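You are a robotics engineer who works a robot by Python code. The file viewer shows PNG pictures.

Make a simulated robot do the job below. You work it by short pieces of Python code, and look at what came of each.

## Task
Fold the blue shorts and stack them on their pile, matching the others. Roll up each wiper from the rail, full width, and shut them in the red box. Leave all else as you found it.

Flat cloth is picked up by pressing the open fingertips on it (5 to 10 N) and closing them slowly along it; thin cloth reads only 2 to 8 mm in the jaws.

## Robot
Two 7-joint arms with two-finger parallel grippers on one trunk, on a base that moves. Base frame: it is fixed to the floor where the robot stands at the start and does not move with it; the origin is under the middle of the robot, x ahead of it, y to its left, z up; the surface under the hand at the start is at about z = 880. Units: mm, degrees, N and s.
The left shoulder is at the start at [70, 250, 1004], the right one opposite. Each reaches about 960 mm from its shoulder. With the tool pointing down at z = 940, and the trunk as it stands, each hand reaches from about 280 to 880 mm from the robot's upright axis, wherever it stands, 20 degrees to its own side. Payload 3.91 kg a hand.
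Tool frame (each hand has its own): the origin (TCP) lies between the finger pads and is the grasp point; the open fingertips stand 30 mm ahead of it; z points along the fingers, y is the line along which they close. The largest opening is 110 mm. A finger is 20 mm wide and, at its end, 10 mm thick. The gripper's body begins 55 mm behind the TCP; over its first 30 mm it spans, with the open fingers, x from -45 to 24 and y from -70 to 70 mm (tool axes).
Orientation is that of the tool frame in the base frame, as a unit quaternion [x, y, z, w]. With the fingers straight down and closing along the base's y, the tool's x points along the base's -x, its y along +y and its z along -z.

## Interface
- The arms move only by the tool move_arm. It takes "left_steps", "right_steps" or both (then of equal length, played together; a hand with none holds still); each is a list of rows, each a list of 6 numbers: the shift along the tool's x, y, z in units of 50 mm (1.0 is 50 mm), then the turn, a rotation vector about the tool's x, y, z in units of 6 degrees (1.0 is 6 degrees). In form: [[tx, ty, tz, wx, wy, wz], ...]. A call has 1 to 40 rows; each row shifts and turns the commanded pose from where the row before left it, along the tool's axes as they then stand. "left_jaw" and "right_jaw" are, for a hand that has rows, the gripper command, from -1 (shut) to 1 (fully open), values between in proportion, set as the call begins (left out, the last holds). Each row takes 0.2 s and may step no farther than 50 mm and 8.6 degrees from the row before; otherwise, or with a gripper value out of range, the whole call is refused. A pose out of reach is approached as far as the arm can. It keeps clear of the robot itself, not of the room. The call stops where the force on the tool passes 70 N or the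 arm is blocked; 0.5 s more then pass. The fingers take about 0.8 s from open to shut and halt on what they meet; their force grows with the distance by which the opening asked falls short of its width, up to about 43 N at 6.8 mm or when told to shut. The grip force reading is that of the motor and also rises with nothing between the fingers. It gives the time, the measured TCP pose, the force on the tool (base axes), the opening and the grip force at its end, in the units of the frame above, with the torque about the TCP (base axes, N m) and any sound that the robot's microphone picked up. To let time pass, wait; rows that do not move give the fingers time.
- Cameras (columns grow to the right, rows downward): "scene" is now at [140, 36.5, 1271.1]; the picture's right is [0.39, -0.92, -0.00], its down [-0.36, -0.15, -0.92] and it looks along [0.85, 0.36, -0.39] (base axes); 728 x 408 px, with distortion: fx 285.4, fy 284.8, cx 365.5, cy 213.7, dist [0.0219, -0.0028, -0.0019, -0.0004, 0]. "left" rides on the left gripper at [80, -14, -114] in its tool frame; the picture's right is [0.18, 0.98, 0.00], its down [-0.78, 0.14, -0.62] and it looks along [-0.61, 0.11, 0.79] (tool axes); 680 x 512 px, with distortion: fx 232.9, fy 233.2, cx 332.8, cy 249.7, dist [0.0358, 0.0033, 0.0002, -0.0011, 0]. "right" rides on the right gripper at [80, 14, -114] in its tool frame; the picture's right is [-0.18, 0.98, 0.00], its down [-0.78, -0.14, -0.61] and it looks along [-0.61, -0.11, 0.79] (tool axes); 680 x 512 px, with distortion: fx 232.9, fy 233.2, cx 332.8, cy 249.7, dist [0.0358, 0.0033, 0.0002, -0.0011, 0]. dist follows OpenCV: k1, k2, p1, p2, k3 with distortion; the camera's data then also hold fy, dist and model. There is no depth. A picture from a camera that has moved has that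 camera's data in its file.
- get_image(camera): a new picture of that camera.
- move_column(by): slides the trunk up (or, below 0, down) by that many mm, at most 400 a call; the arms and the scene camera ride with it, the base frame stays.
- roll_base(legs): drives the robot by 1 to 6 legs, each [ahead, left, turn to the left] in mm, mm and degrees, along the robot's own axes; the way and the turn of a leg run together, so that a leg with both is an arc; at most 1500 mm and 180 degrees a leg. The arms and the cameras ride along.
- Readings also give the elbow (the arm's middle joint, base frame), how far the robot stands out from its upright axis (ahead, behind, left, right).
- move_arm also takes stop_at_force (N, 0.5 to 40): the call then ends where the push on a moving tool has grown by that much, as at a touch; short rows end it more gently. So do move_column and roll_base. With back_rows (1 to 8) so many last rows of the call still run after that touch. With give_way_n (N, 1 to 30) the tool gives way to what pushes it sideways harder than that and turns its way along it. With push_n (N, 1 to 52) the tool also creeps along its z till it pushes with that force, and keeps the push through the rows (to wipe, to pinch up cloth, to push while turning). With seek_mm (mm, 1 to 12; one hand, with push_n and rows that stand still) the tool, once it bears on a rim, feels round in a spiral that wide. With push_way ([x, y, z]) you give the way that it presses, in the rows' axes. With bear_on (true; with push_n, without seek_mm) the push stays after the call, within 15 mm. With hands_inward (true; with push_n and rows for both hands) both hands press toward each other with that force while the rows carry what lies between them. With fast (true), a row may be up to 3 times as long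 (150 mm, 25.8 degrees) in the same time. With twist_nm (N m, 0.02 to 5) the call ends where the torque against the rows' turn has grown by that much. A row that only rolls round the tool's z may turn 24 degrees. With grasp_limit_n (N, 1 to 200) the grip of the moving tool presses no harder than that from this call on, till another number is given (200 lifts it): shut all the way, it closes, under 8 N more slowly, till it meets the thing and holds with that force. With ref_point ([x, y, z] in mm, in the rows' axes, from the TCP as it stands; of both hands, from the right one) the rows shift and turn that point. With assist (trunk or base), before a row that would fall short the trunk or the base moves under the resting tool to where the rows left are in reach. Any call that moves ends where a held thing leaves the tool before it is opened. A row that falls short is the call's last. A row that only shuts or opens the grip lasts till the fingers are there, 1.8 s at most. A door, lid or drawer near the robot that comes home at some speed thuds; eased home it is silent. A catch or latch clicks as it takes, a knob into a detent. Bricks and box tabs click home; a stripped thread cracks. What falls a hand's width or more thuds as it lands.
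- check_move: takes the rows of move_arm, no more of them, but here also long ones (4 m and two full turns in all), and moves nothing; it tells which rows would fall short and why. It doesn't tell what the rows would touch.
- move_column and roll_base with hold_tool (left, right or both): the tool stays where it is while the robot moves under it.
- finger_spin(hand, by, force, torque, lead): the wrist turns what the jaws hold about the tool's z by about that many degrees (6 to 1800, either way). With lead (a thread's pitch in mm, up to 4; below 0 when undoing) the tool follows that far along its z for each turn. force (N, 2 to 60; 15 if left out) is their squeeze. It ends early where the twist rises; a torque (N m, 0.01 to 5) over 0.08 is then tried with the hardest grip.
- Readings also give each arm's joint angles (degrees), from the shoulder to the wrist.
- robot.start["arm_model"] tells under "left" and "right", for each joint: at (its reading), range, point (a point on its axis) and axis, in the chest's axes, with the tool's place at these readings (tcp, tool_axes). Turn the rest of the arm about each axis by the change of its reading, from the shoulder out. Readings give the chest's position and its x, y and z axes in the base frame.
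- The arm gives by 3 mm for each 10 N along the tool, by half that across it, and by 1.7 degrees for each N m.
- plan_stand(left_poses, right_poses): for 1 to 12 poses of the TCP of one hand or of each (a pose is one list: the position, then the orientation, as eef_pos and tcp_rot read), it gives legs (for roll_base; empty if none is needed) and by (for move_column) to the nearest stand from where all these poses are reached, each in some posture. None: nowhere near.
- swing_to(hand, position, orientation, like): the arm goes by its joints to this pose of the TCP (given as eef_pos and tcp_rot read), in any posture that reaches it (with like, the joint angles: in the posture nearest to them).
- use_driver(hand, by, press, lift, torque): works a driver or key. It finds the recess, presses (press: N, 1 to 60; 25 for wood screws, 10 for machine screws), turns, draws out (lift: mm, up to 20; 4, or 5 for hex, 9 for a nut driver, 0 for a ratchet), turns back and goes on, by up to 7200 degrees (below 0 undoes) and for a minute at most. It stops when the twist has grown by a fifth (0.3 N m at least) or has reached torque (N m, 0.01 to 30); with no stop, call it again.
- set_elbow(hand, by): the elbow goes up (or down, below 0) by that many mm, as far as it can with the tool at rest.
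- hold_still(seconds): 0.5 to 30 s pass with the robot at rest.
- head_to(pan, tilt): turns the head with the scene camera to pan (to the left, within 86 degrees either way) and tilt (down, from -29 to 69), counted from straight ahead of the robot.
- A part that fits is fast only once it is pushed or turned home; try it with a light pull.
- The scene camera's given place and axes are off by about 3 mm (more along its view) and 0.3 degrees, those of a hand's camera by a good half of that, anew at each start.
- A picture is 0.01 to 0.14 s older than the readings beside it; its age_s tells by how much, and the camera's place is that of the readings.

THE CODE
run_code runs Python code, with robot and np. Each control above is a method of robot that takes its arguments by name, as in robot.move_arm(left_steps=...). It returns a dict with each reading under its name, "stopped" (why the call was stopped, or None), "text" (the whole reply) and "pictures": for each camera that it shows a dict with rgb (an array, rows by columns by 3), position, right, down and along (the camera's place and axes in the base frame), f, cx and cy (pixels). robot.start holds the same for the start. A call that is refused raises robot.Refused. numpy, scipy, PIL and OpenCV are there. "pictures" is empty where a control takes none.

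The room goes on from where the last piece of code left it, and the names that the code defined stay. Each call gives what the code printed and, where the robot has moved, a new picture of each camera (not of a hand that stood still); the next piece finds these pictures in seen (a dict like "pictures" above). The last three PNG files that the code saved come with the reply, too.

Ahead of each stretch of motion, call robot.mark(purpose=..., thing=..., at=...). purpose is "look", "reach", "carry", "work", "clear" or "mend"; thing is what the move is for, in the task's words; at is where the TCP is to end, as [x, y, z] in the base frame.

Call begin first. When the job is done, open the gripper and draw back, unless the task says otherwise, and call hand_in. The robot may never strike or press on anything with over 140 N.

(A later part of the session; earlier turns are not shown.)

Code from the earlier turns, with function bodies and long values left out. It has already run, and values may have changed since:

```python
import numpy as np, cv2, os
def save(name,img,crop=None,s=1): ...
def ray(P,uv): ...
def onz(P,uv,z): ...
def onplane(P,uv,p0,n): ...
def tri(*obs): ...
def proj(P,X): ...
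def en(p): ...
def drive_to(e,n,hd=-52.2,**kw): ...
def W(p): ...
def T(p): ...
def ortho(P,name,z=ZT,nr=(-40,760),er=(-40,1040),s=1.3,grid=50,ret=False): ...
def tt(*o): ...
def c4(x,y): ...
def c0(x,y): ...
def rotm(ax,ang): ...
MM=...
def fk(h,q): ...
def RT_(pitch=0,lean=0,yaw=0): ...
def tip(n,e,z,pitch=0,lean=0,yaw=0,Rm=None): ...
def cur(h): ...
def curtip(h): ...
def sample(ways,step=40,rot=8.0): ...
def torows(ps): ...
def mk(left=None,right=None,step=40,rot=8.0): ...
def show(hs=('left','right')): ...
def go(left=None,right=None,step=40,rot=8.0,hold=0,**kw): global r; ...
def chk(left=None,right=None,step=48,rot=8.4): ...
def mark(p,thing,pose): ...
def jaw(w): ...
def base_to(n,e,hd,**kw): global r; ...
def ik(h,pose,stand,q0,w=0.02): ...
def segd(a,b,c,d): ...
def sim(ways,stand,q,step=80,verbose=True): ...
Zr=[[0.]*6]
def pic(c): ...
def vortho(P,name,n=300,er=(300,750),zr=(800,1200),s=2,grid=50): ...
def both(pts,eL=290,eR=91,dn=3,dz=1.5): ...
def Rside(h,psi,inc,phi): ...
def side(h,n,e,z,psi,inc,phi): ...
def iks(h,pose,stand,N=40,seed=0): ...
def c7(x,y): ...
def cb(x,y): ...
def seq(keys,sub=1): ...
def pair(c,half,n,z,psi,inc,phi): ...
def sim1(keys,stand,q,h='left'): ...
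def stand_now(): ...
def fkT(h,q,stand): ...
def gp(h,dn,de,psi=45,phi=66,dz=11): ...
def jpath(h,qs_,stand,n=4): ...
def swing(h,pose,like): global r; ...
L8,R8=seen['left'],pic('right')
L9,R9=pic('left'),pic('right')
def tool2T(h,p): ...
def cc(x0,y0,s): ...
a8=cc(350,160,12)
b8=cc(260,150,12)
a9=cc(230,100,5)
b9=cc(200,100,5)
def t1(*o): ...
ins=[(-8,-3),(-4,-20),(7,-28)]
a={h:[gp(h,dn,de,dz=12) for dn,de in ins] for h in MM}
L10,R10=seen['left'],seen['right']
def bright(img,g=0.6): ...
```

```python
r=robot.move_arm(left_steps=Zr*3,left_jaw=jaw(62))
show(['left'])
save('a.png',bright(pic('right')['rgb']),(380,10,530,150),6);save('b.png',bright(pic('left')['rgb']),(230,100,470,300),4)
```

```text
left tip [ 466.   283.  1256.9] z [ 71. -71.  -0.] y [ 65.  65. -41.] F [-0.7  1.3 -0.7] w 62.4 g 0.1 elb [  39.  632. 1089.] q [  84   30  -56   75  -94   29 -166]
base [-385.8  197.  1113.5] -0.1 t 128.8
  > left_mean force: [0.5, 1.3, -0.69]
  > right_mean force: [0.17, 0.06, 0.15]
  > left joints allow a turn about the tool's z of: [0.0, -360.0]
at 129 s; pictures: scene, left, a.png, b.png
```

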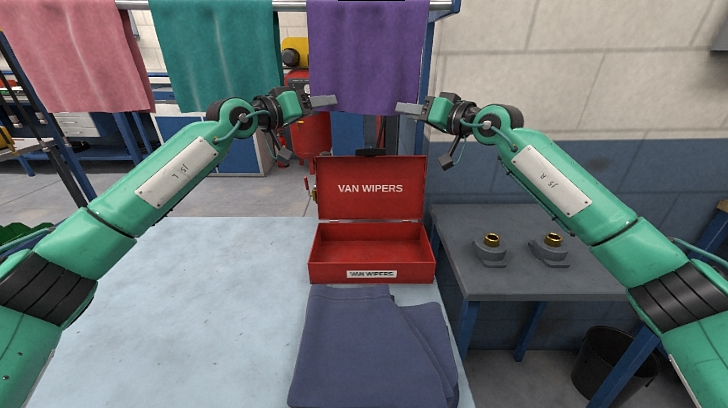

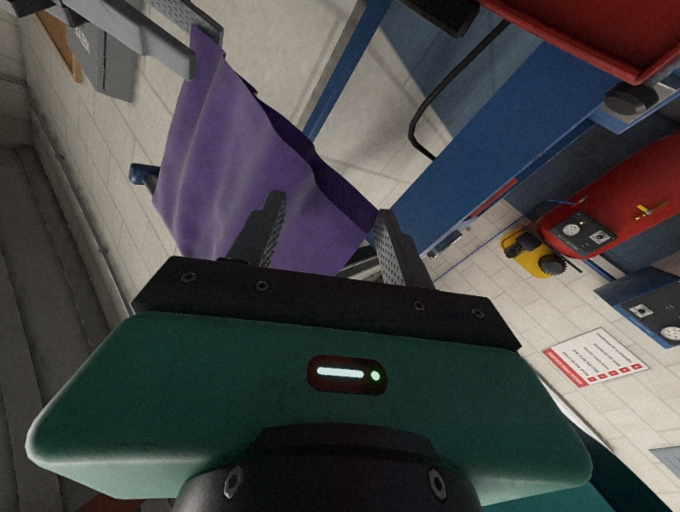

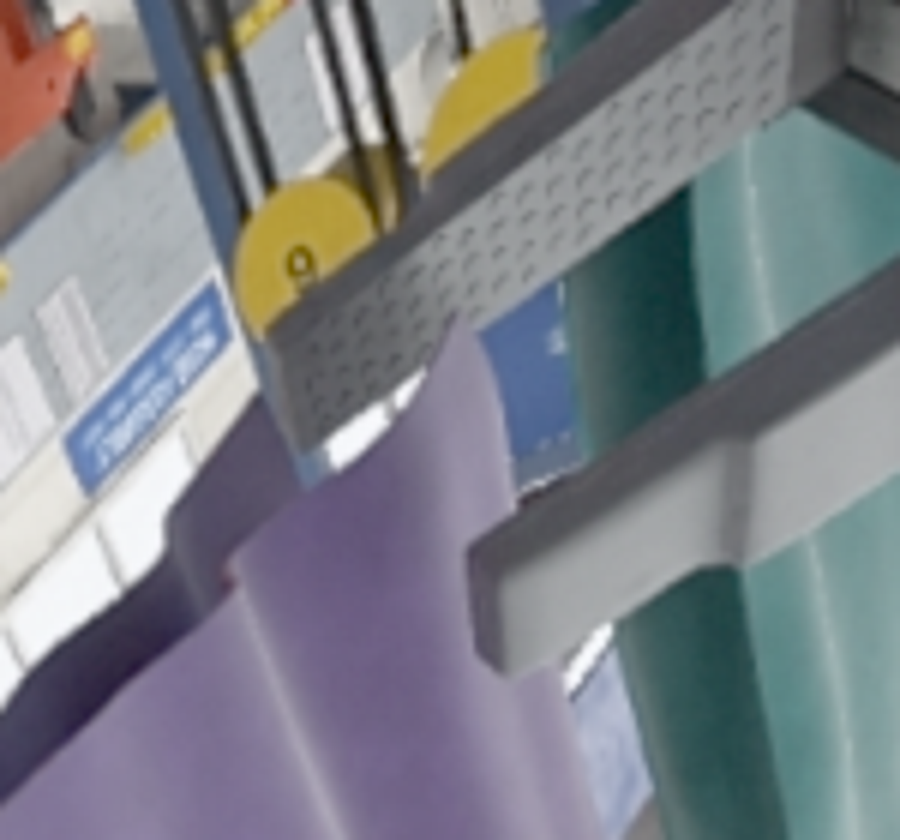

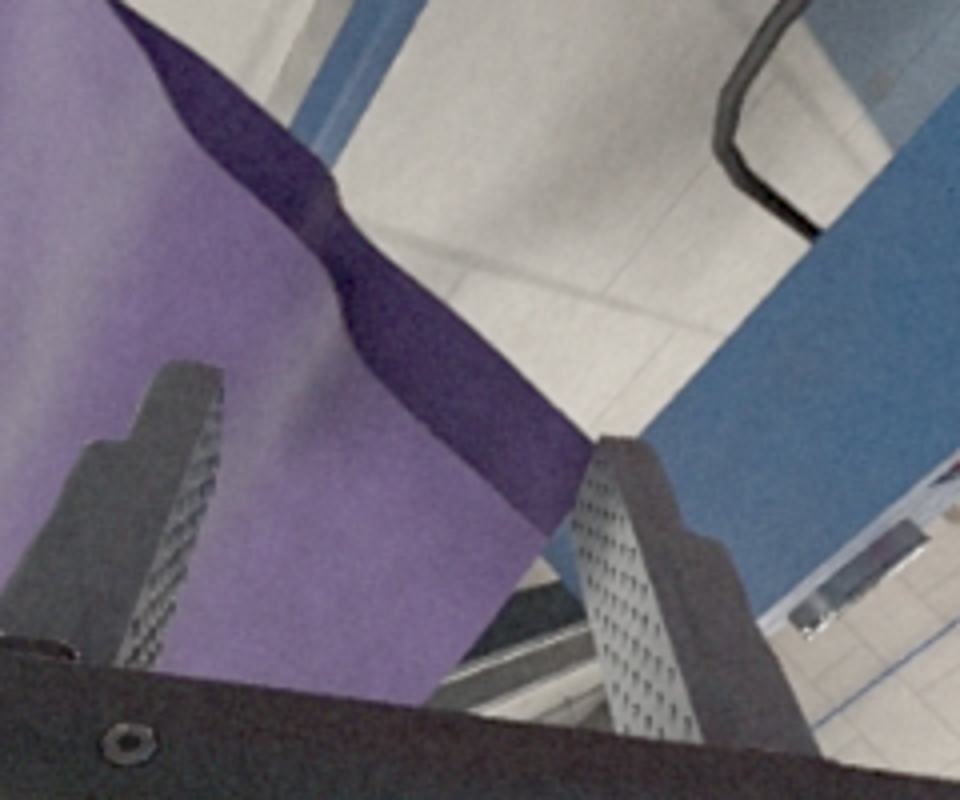

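```python
def sp(h,n,e,z,psi=45,inc=0,phi=66): return side(h,n,e,z,psi,inc,phi+180)
go(left=[sp('left',463,280,1256),sp('left',470,275,1256)],step=8,left_jaw=jaw(46))
save('c.png',bright(pic('right')['rgb']),(380,10,530,150),5)
mark("work","purple wiper",sp('left',475,287,1256))
go(left=[sp('left',475,287,1256)],right=[sp('right',459,105,1247.5)],step=4,hold=3,left_jaw=-1,right_jaw=-1,grasp_limit_n=40)
show()
save('a.png',bright(pic('right')['rgb']),(250,10,530,290),4);save('b.png',bright(pic('left')['rgb']),(130,10,410,290),4)
```

```text
left tip [ 475.5  287.  1256.1] z [ 70. -71.   1.] y [ 65.  64. -41.] F [-0.9 -0.8 -0.7] w 1.9 g 35.2 elb [  42.  626. 1085.] q [  84   29  -54   72  -90   29 -171]
right tip [ 458.4  105.2 1247.8] z [71. 71.  0.] y [-65.  64.  41.] F [0.1 2.1 0.1] w 1.9 g 42.6 elb [  35. -237. 1066.] q [  80   30  -51   77  -96   31 -167]
base [-385.8  197.  1113.5] -0.1 t 132.6
  > left_mean force: [-0.69, 0.52, -0.64]
  > right_mean force: [1.3, 0.79, 0.18]
  > left joints allow a turn about the tool's z of: [0.0, -360.0]
  > right joints allow a turn about the tool's z of: [360.0, 0.0]
at 133 s; pictures: scene, right, left, c.png, a.png, b.png
```

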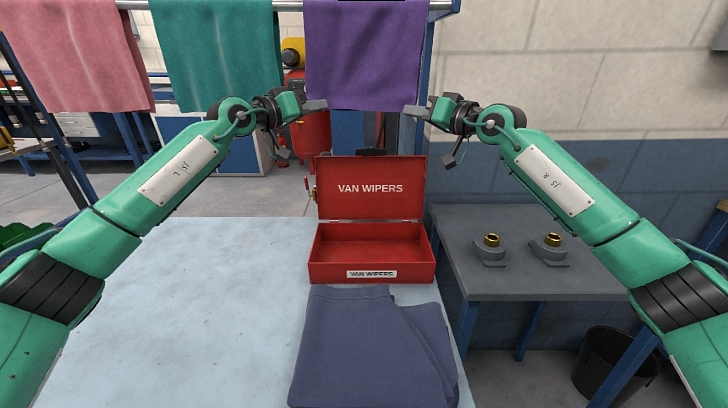

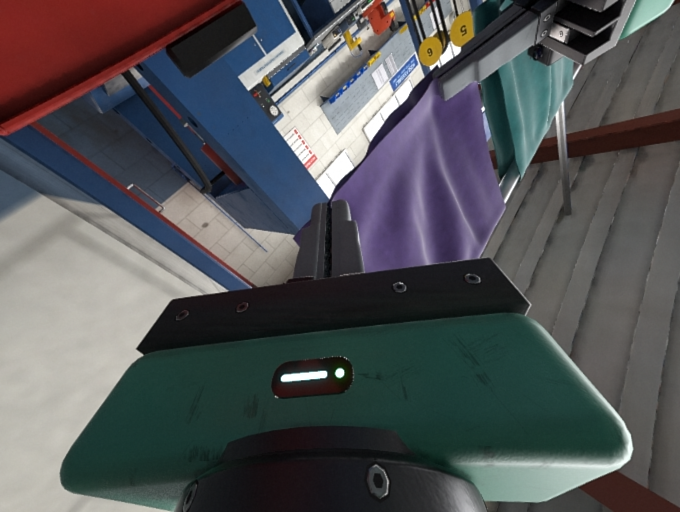

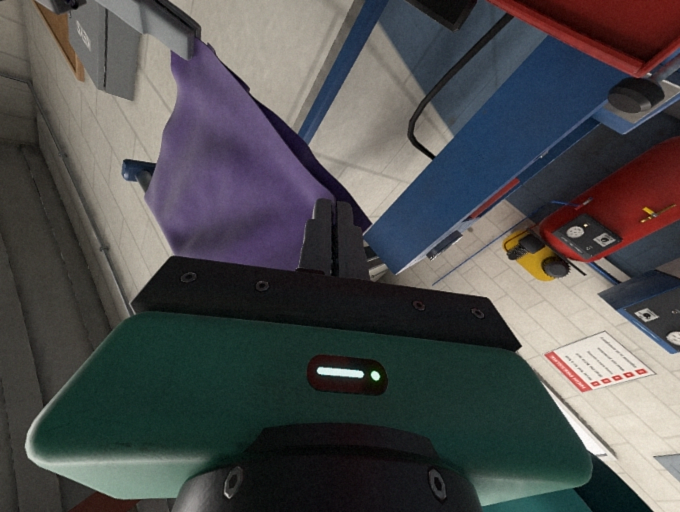

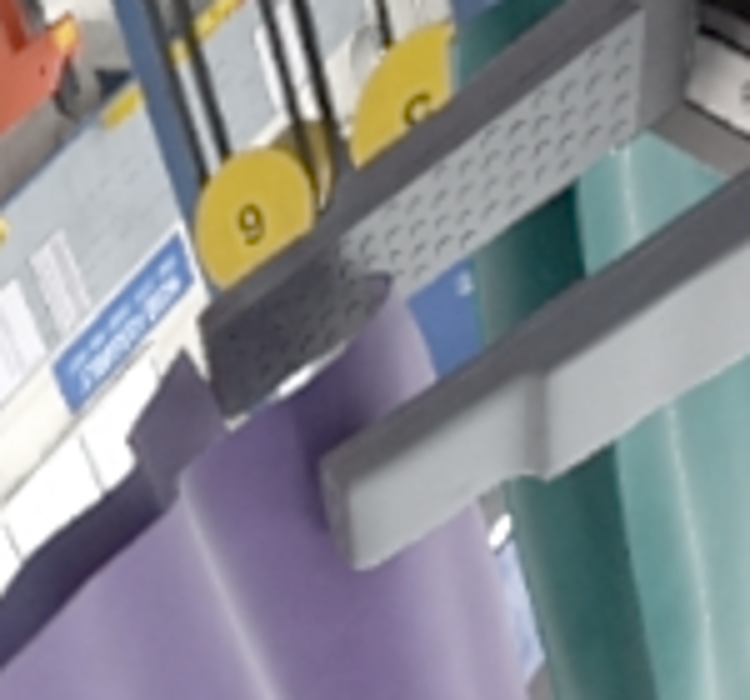

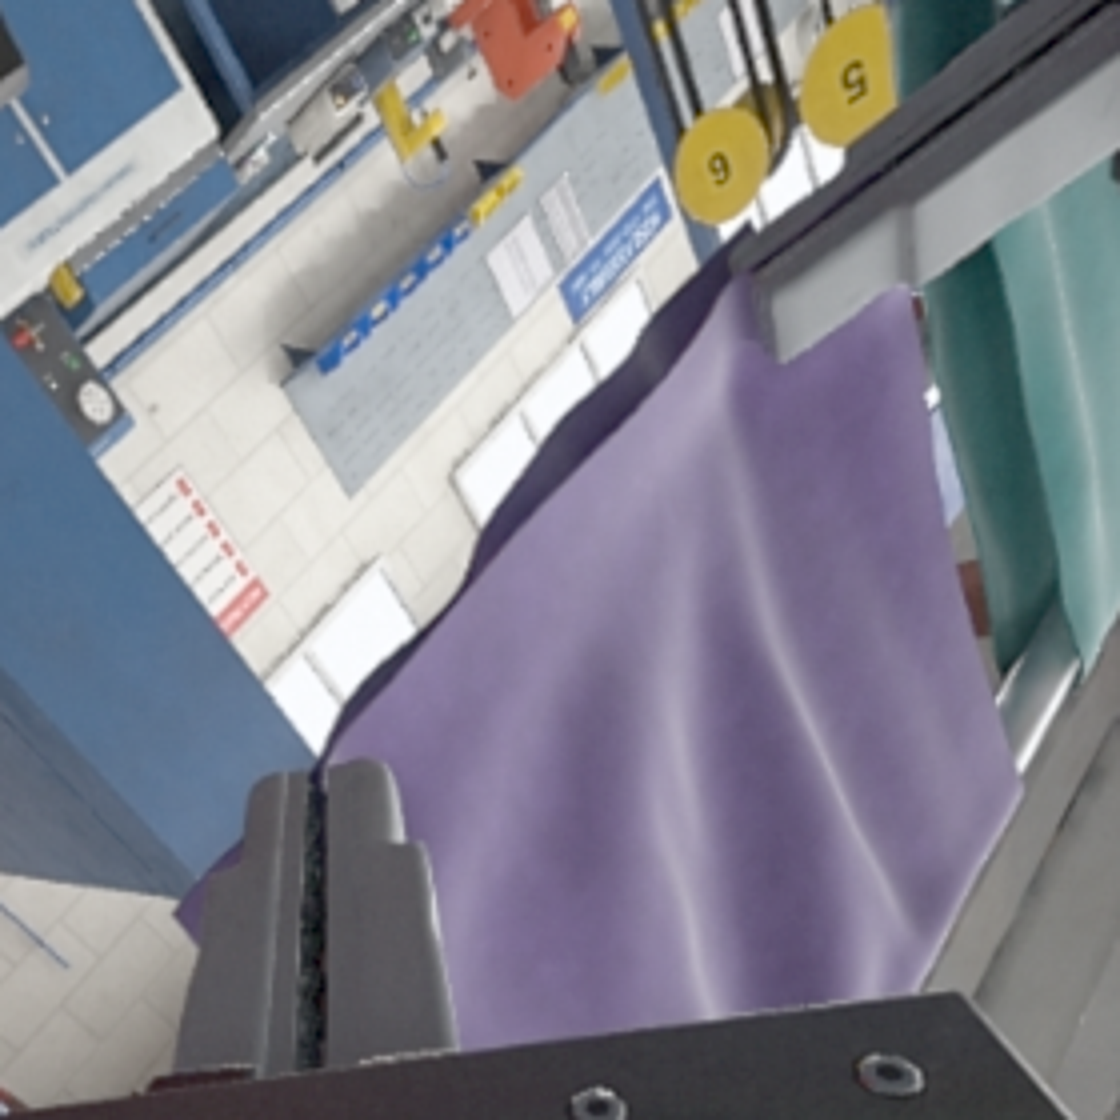

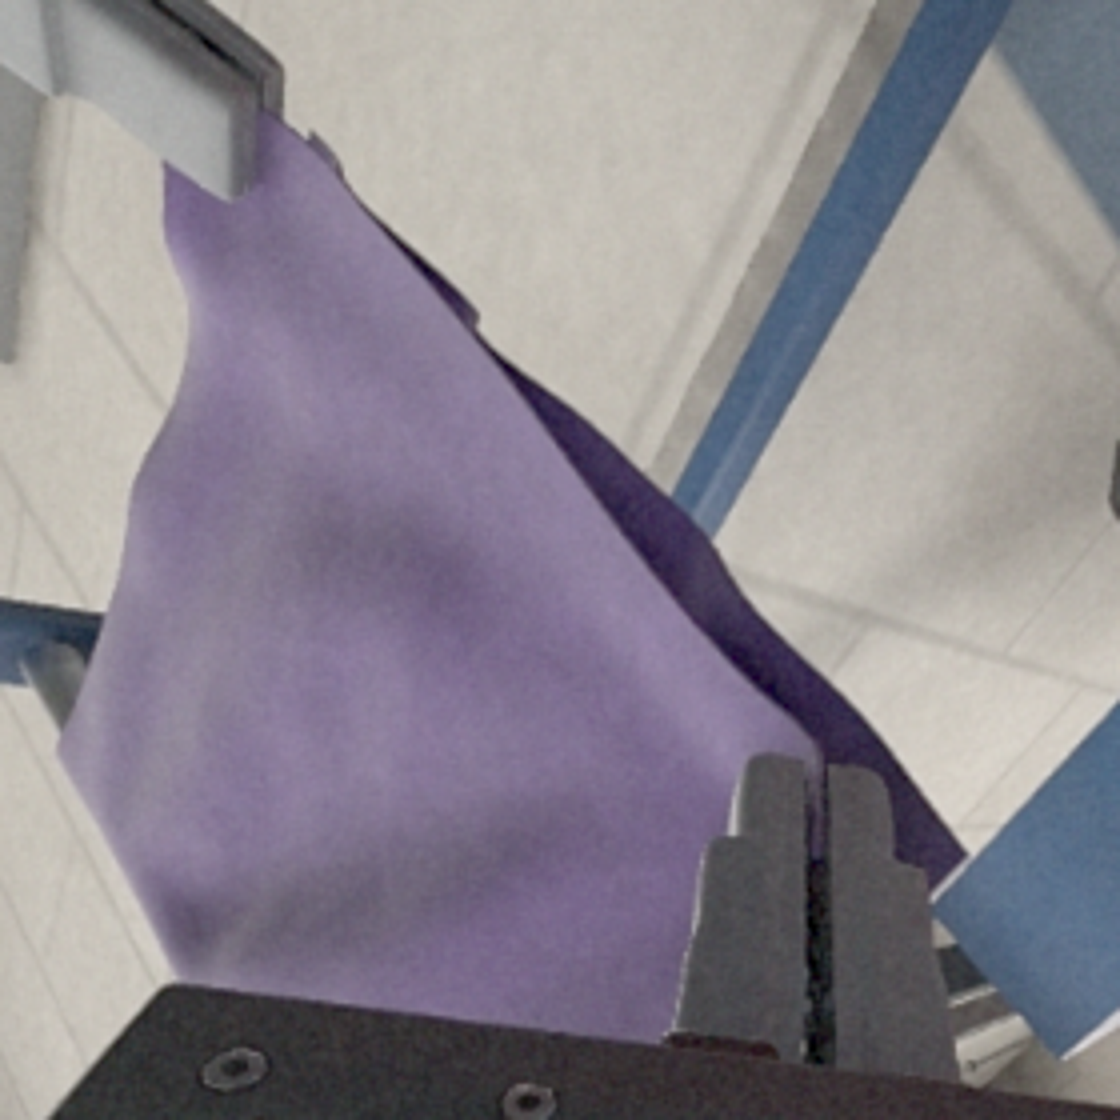

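```python
K=[(196,90.5,420,1254,32,0,42),(196,90.5,370,1256,12,0,5),(196,90.5,342,1258,0,0,-65),(196,90.5,325,1260,0,0,-150)]
a=seq(K);chk(**a)
mark("work","purple wiper",a['left'][-1])
go(**a,step=20,rot=8.2,grasp_limit_n=200,left_jaw=-1,right_jaw=-1)
show()
save('c.png',bright(pic('scene')['rgb']),(270,0,470,150),6)
```

```text
every row is in reach
left tip [ 324.8  286.1 1260.5] z [   0. -100.   -0.] y [-50.  -0.  87.] F [-0.2 -0.6 -1. ] w 1.9 g 35.2 elb [  13.  675. 1138.] q [ 93  37 -71  70 -18  60  -6]
right tip [ 325.1  105.9 1261.1] z [  0. 100.  -0.] y [ 50.  -0. -87.] F [0.5 0.1 0.2] w 1.9 g 43.3 elb [  16. -274. 1123.] q [ 90  36 -65  69 -23  62  -4]
base [-385.8  197.  1114.3] -0.1 t 138.9
  > left joints allow a turn about the tool's z of: [180.0, -210.0]
  > right joints allow a turn about the tool's z of: [210.0, -190.0]
at 139 s; pictures: scene, right, left, c.png
```

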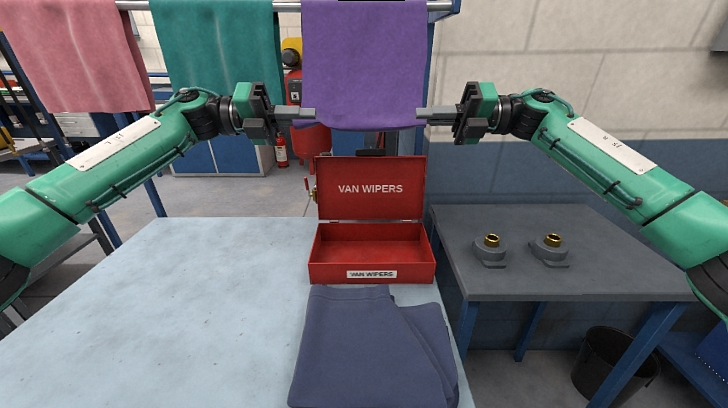

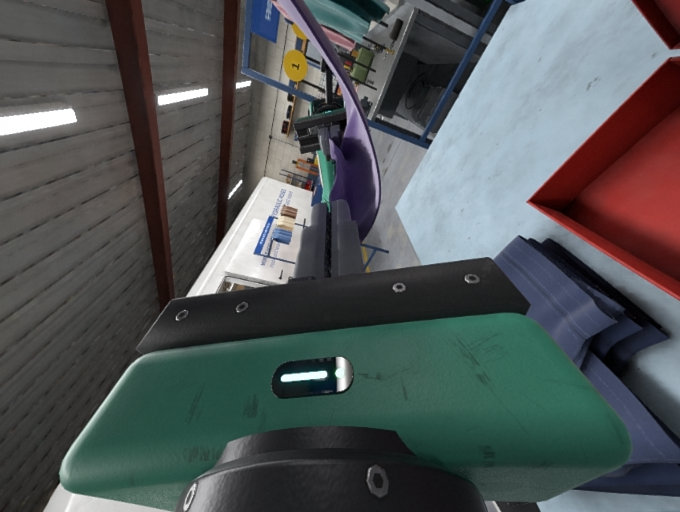

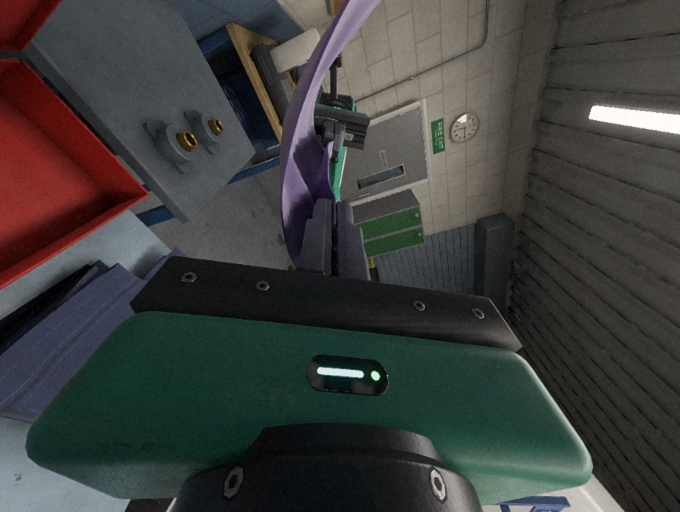

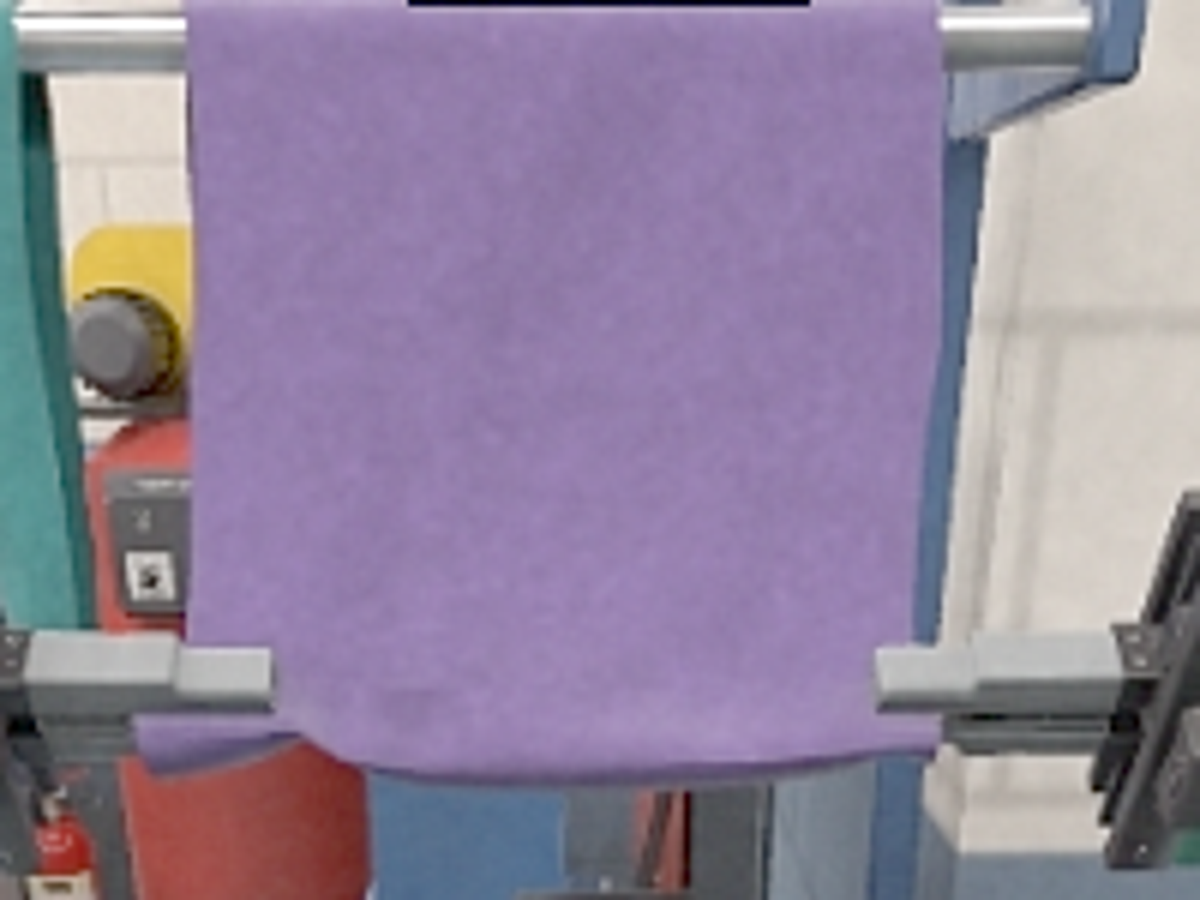

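```python
K=[(196,91,305,1268,0,0,-215),(196,91,250,1280,0,0,-265),(196,91,195,1290,0,0,-285)]
a=seq(K);chk(**a)
mark("carry","purple wiper",a['left'][-1])
go(**a,step=15,rot=8.2)
show()
save('c.png',bright(pic('scene')['rgb']),(240,20,500,320),4)
```

```text
every row is in reach
left tip [ 196.1  286.9 1290. ] z [   1. -100.   -0.] y [ 97.   1. -26.] F [-0.3 -1.   0.3] w 1.9 g 35.9 elb [ -83.  752. 1233.] q [ 118   52 -102   97    9   45  117]
right tip [ 195.   105.1 1288.5] z [  0. 100.  -0.] y [-97.   0.  25.] F [0.3 0.2 0. ] w 1.9 g 43.5 elb [ -80. -358. 1215.] q [113  53 -96  97   5  46 120]
base [-385.8  197.  1114.1] -0.1 t 146.9
  > left joints allow a turn about the tool's z of: [340.0, -80.0]
  > right joints allow a turn about the tool's z of: [80.0, -340.0]
at 147 s; pictures: scene, right, left, c.png
```

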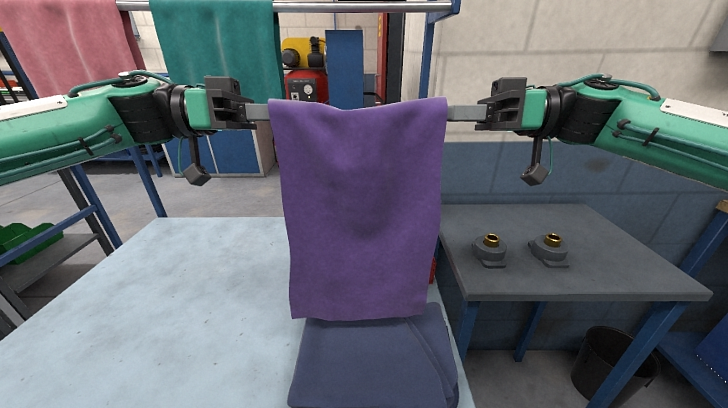

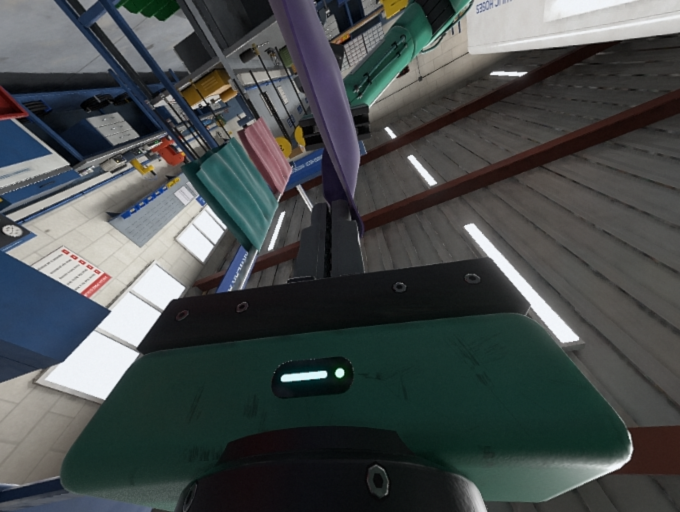

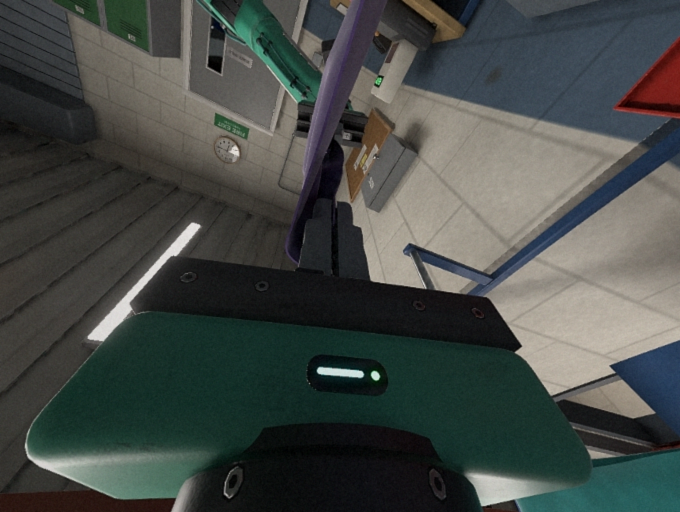

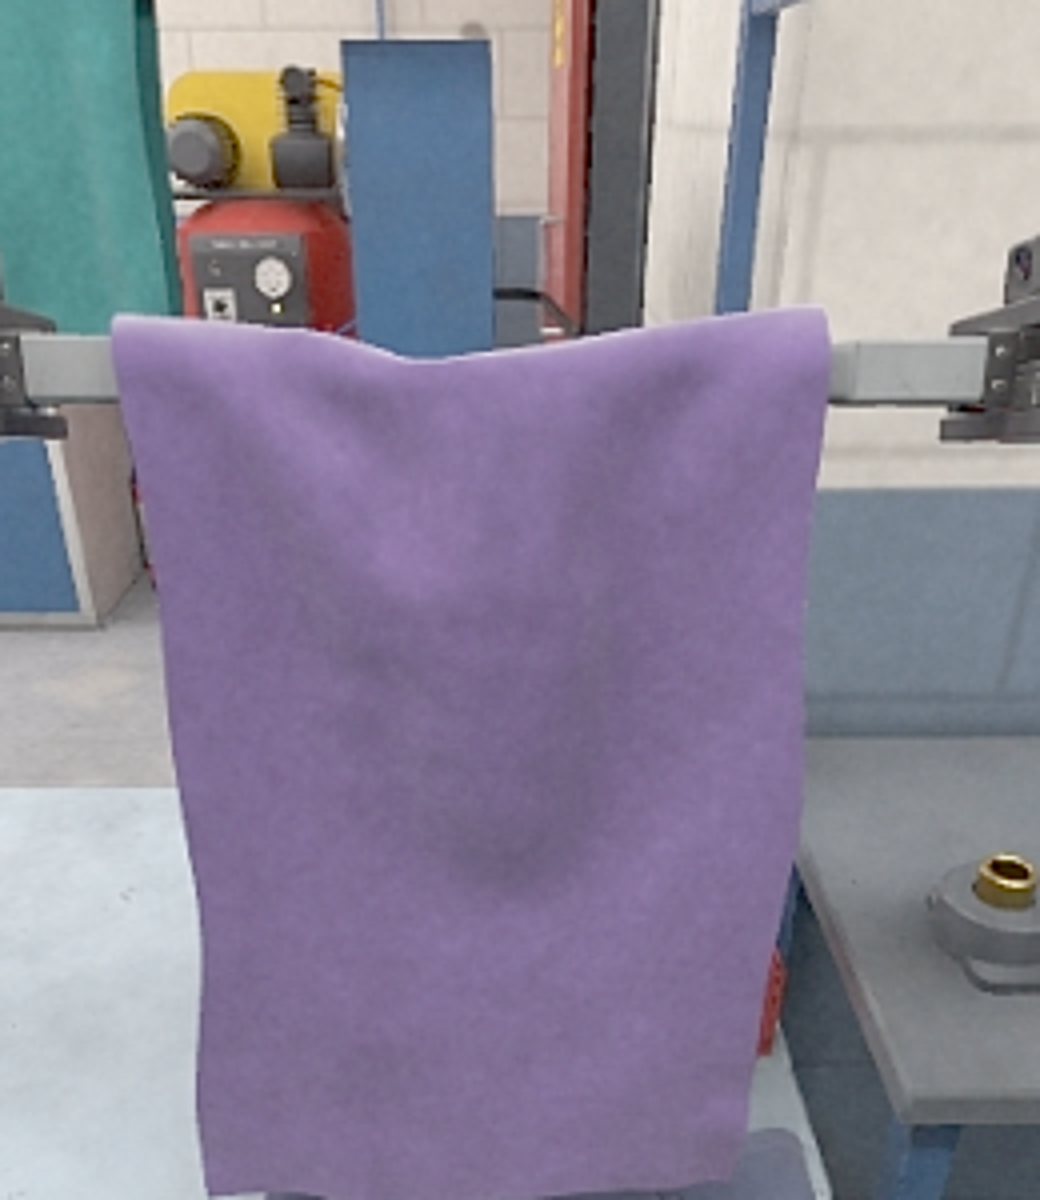

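```python
vortho(seen['scene'],'a.png',n=182,er=(0,400),zr=(850,1350),s=2)
mark("carry","purple wiper",sp('left',196,690,1290))
base_to(-385,600,0)
show()
```

```text
leg [  0.4 403.    0.1]
left tip [ 198.6  688.2 1290.1] z [   0. -100.   -0.] y [ 97.   0. -25.] F [-0.3 -0.8  0.3] w 1.9 g 35.4 elb [ -76. 1151. 1233.] q [ 118   52 -102   97    9   45  117]
right tip [ 197.2  506.9 1289. ] z [  1. 100.  -0.] y [-97.   1.  25.] F [ 0.2  0.5 -0.2] w 1.9 g 42.8 elb [ -81.   41. 1215.] q [113  53 -96  97   5  46 120]
base [-386.1  598.3 1114.4] -0.6 t 149.4
at 149 s; pictures: scene, right, left, a.png
```

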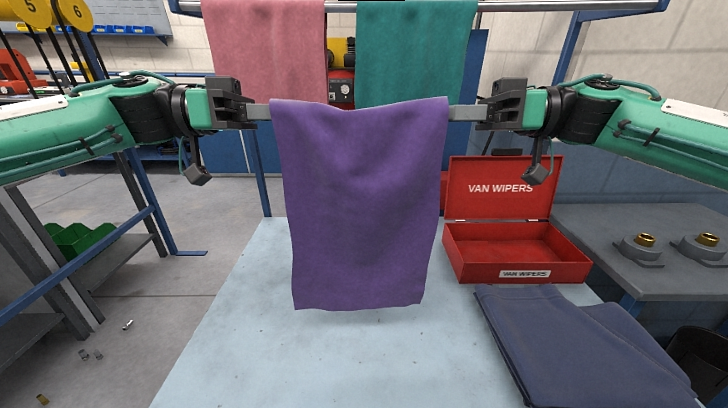

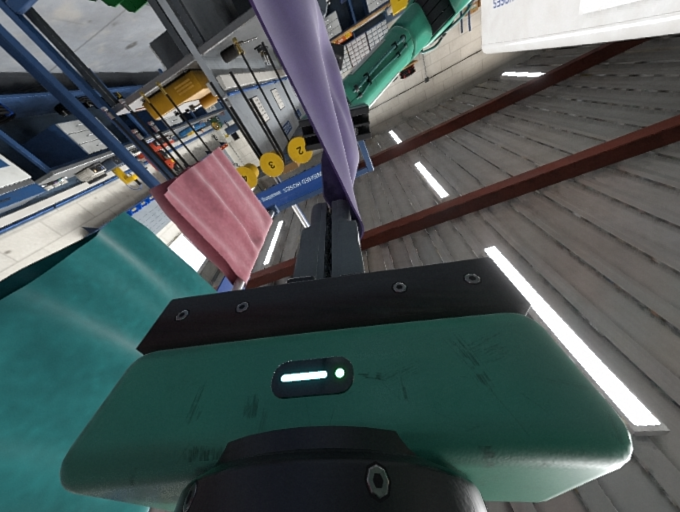

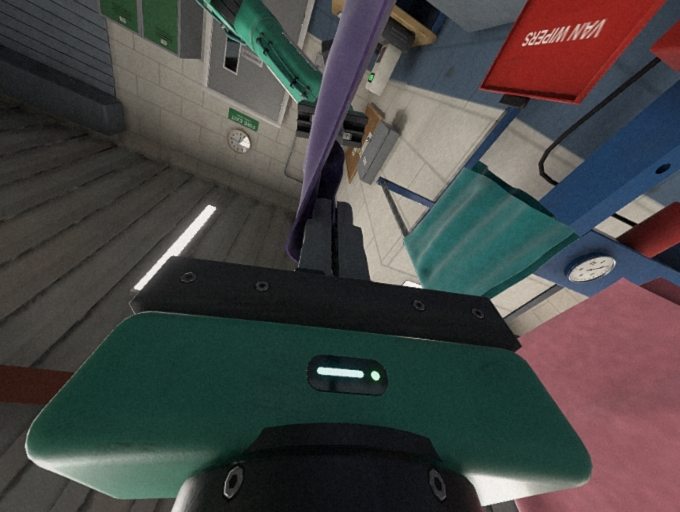

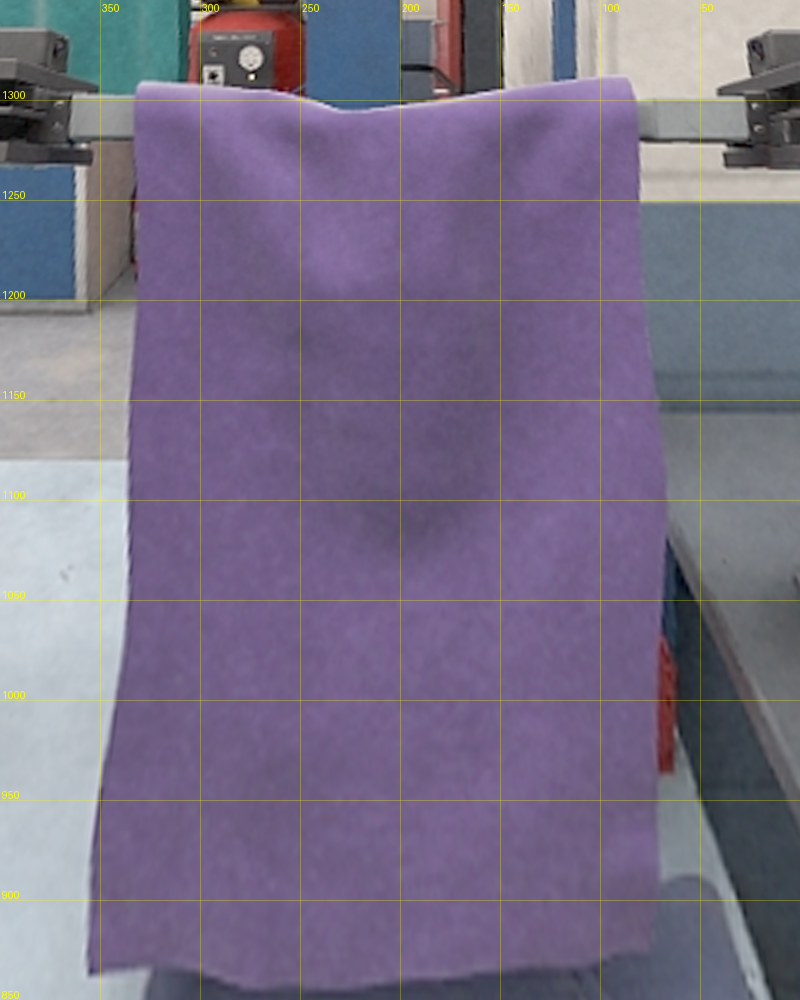

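```python
vortho(pic('scene'),'a.png',n=180,er=(400,800),zr=(850,1350),s=2)
```

```text
at 151 s; pictures: a.png
```

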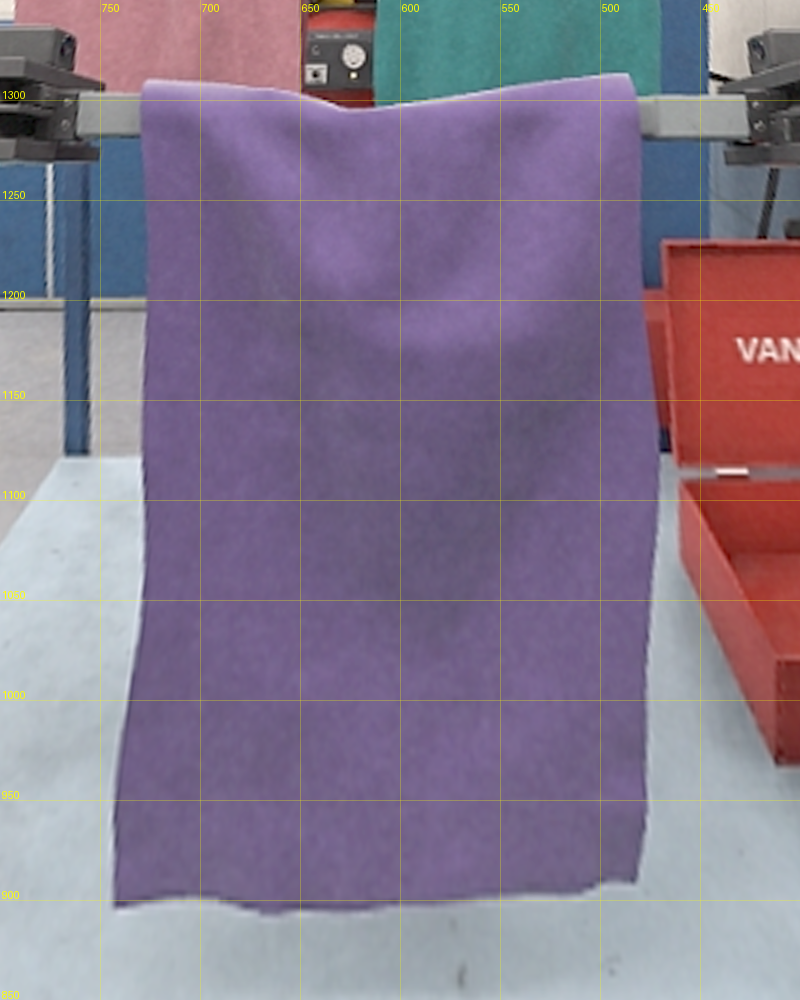

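```python
c=597
K=[(c,91,330,1220,0,0,-315),(c,91,415,1180,0,0,-328),(c,91,405,1160,0,0,-332),(c,91,345,1138,0,0,-342),(c,91,210,1000,0,4,-360),(c,91,115,900,0,16,-375)]
a=seq(K+[(c,91,78,845,0,35,-390)]);chk(**a)
a=seq(K)
mark("carry","purple wiper",a['left'][-1])
go(**a,step=22,rot=8)
show()
save('c.png',bright(pic('scene')['rgb']),(240,220,500,408),5)
```

```text
right hand would fall short: row 18 (row 18: joint 3, 7 at its end (1 is at the shoulder); short by 3.0 mm and 3.0 degrees; another posture of the arm reaches the last pose; with assist the robot looks for a place from which the rows are in reach)
left tip [115.3 686.1 900.2] z [  0. -96. -28.] y [-26.  27. -93.] F [ 0.  -0.1  0.8] w 1.9 g 35.7 elb [ -60. 1158. 1163.] q [ 104   53 -133  114   18   32  158]
right tip [115.5 503.6 899.6] z [ -0.  96. -27.] y [25. 26. 93.] F [-0.1  0.1 -0.1] w 1.9 g 42.5 elb [ -76.   30. 1143.] q [  99   55 -127  113   11   32  164]
base [-386.1  598.3 1115.6] -0.6 t 158.5
  > left joints allow a turn about the tool's z of: [360.0, -30.0]
  > right joints allow a turn about the tool's z of: [20.0, -360.0]
at 159 s; pictures: scene, right, left, c.png
```

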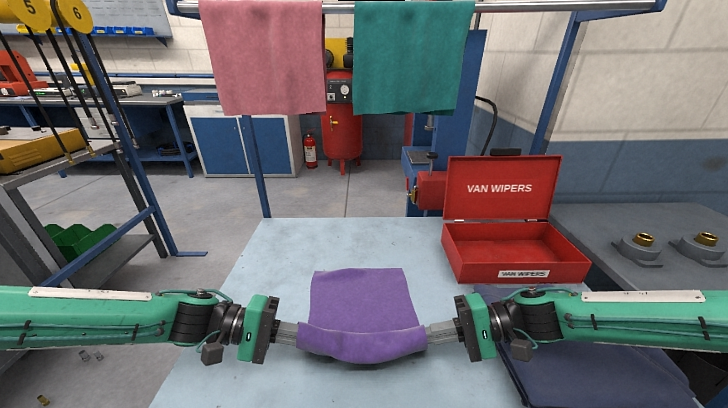

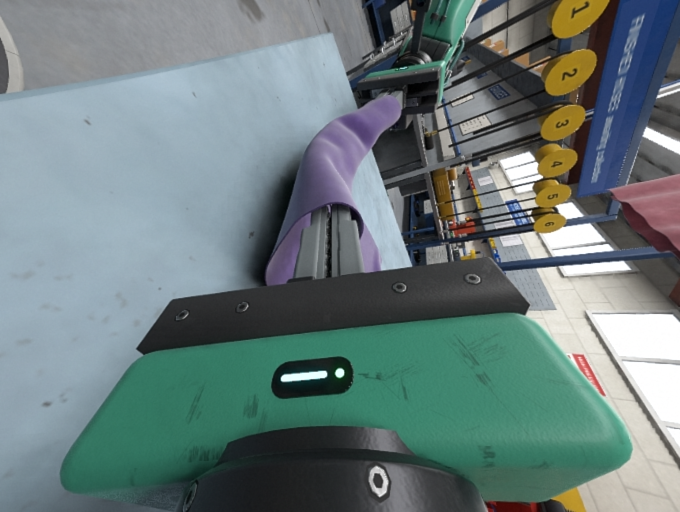

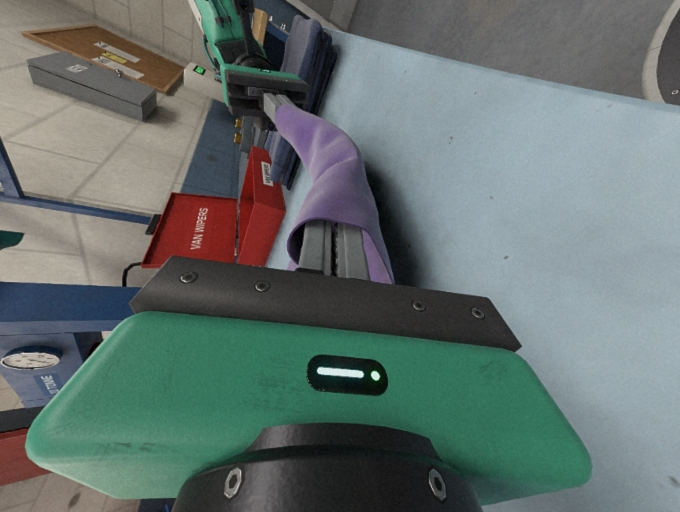

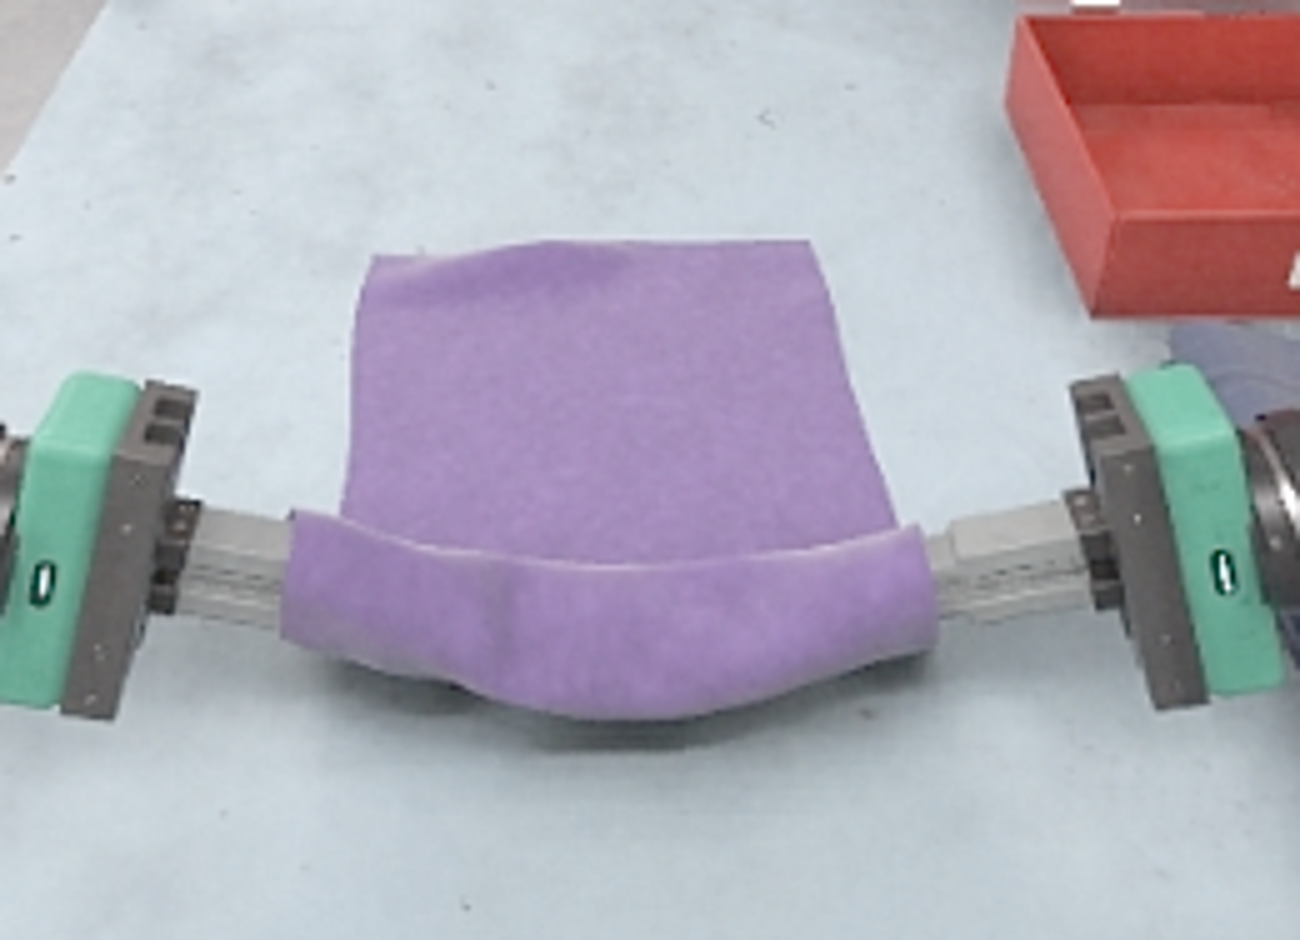

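```python
c=595
K=[(c,91,92,872,0,25,-381),(c,90,72,846,0,33,-386)]
a=seq(K);chk(**a)
go(**a,step=10,rot=5)
show()
save('c.png',bright(pic('scene')['rgb']),(240,220,500,408),5)
```

```text
every row is in reach
left tip [ 71.1 685.4 846.3] z [  0. -84. -54.] y [-44.  49. -75.] F [-0.1  0.1  0.5] w 1.9 g 35.7 elb [ -39. 1125. 1214.] q [ 113   46 -146  122   18   17  170]
right tip [ 71.6 505.1 845.9] z [ -0.  84. -55.] y [44. 49. 75.] F [-0.2  0.1 -0.2] w 1.9 g 42.7 elb [ -47.   69. 1214.] q [ 113   46 -146  121   14   18  174]
base [-386.1  598.3 1115.6] -0.6 t 160.4
  > left joints allow a turn about the tool's z of: [360.0, 0.0]
  > right joints allow a turn about the tool's z of: [0.0, -360.0]
at 160 s; pictures: scene, right, left, c.png
```

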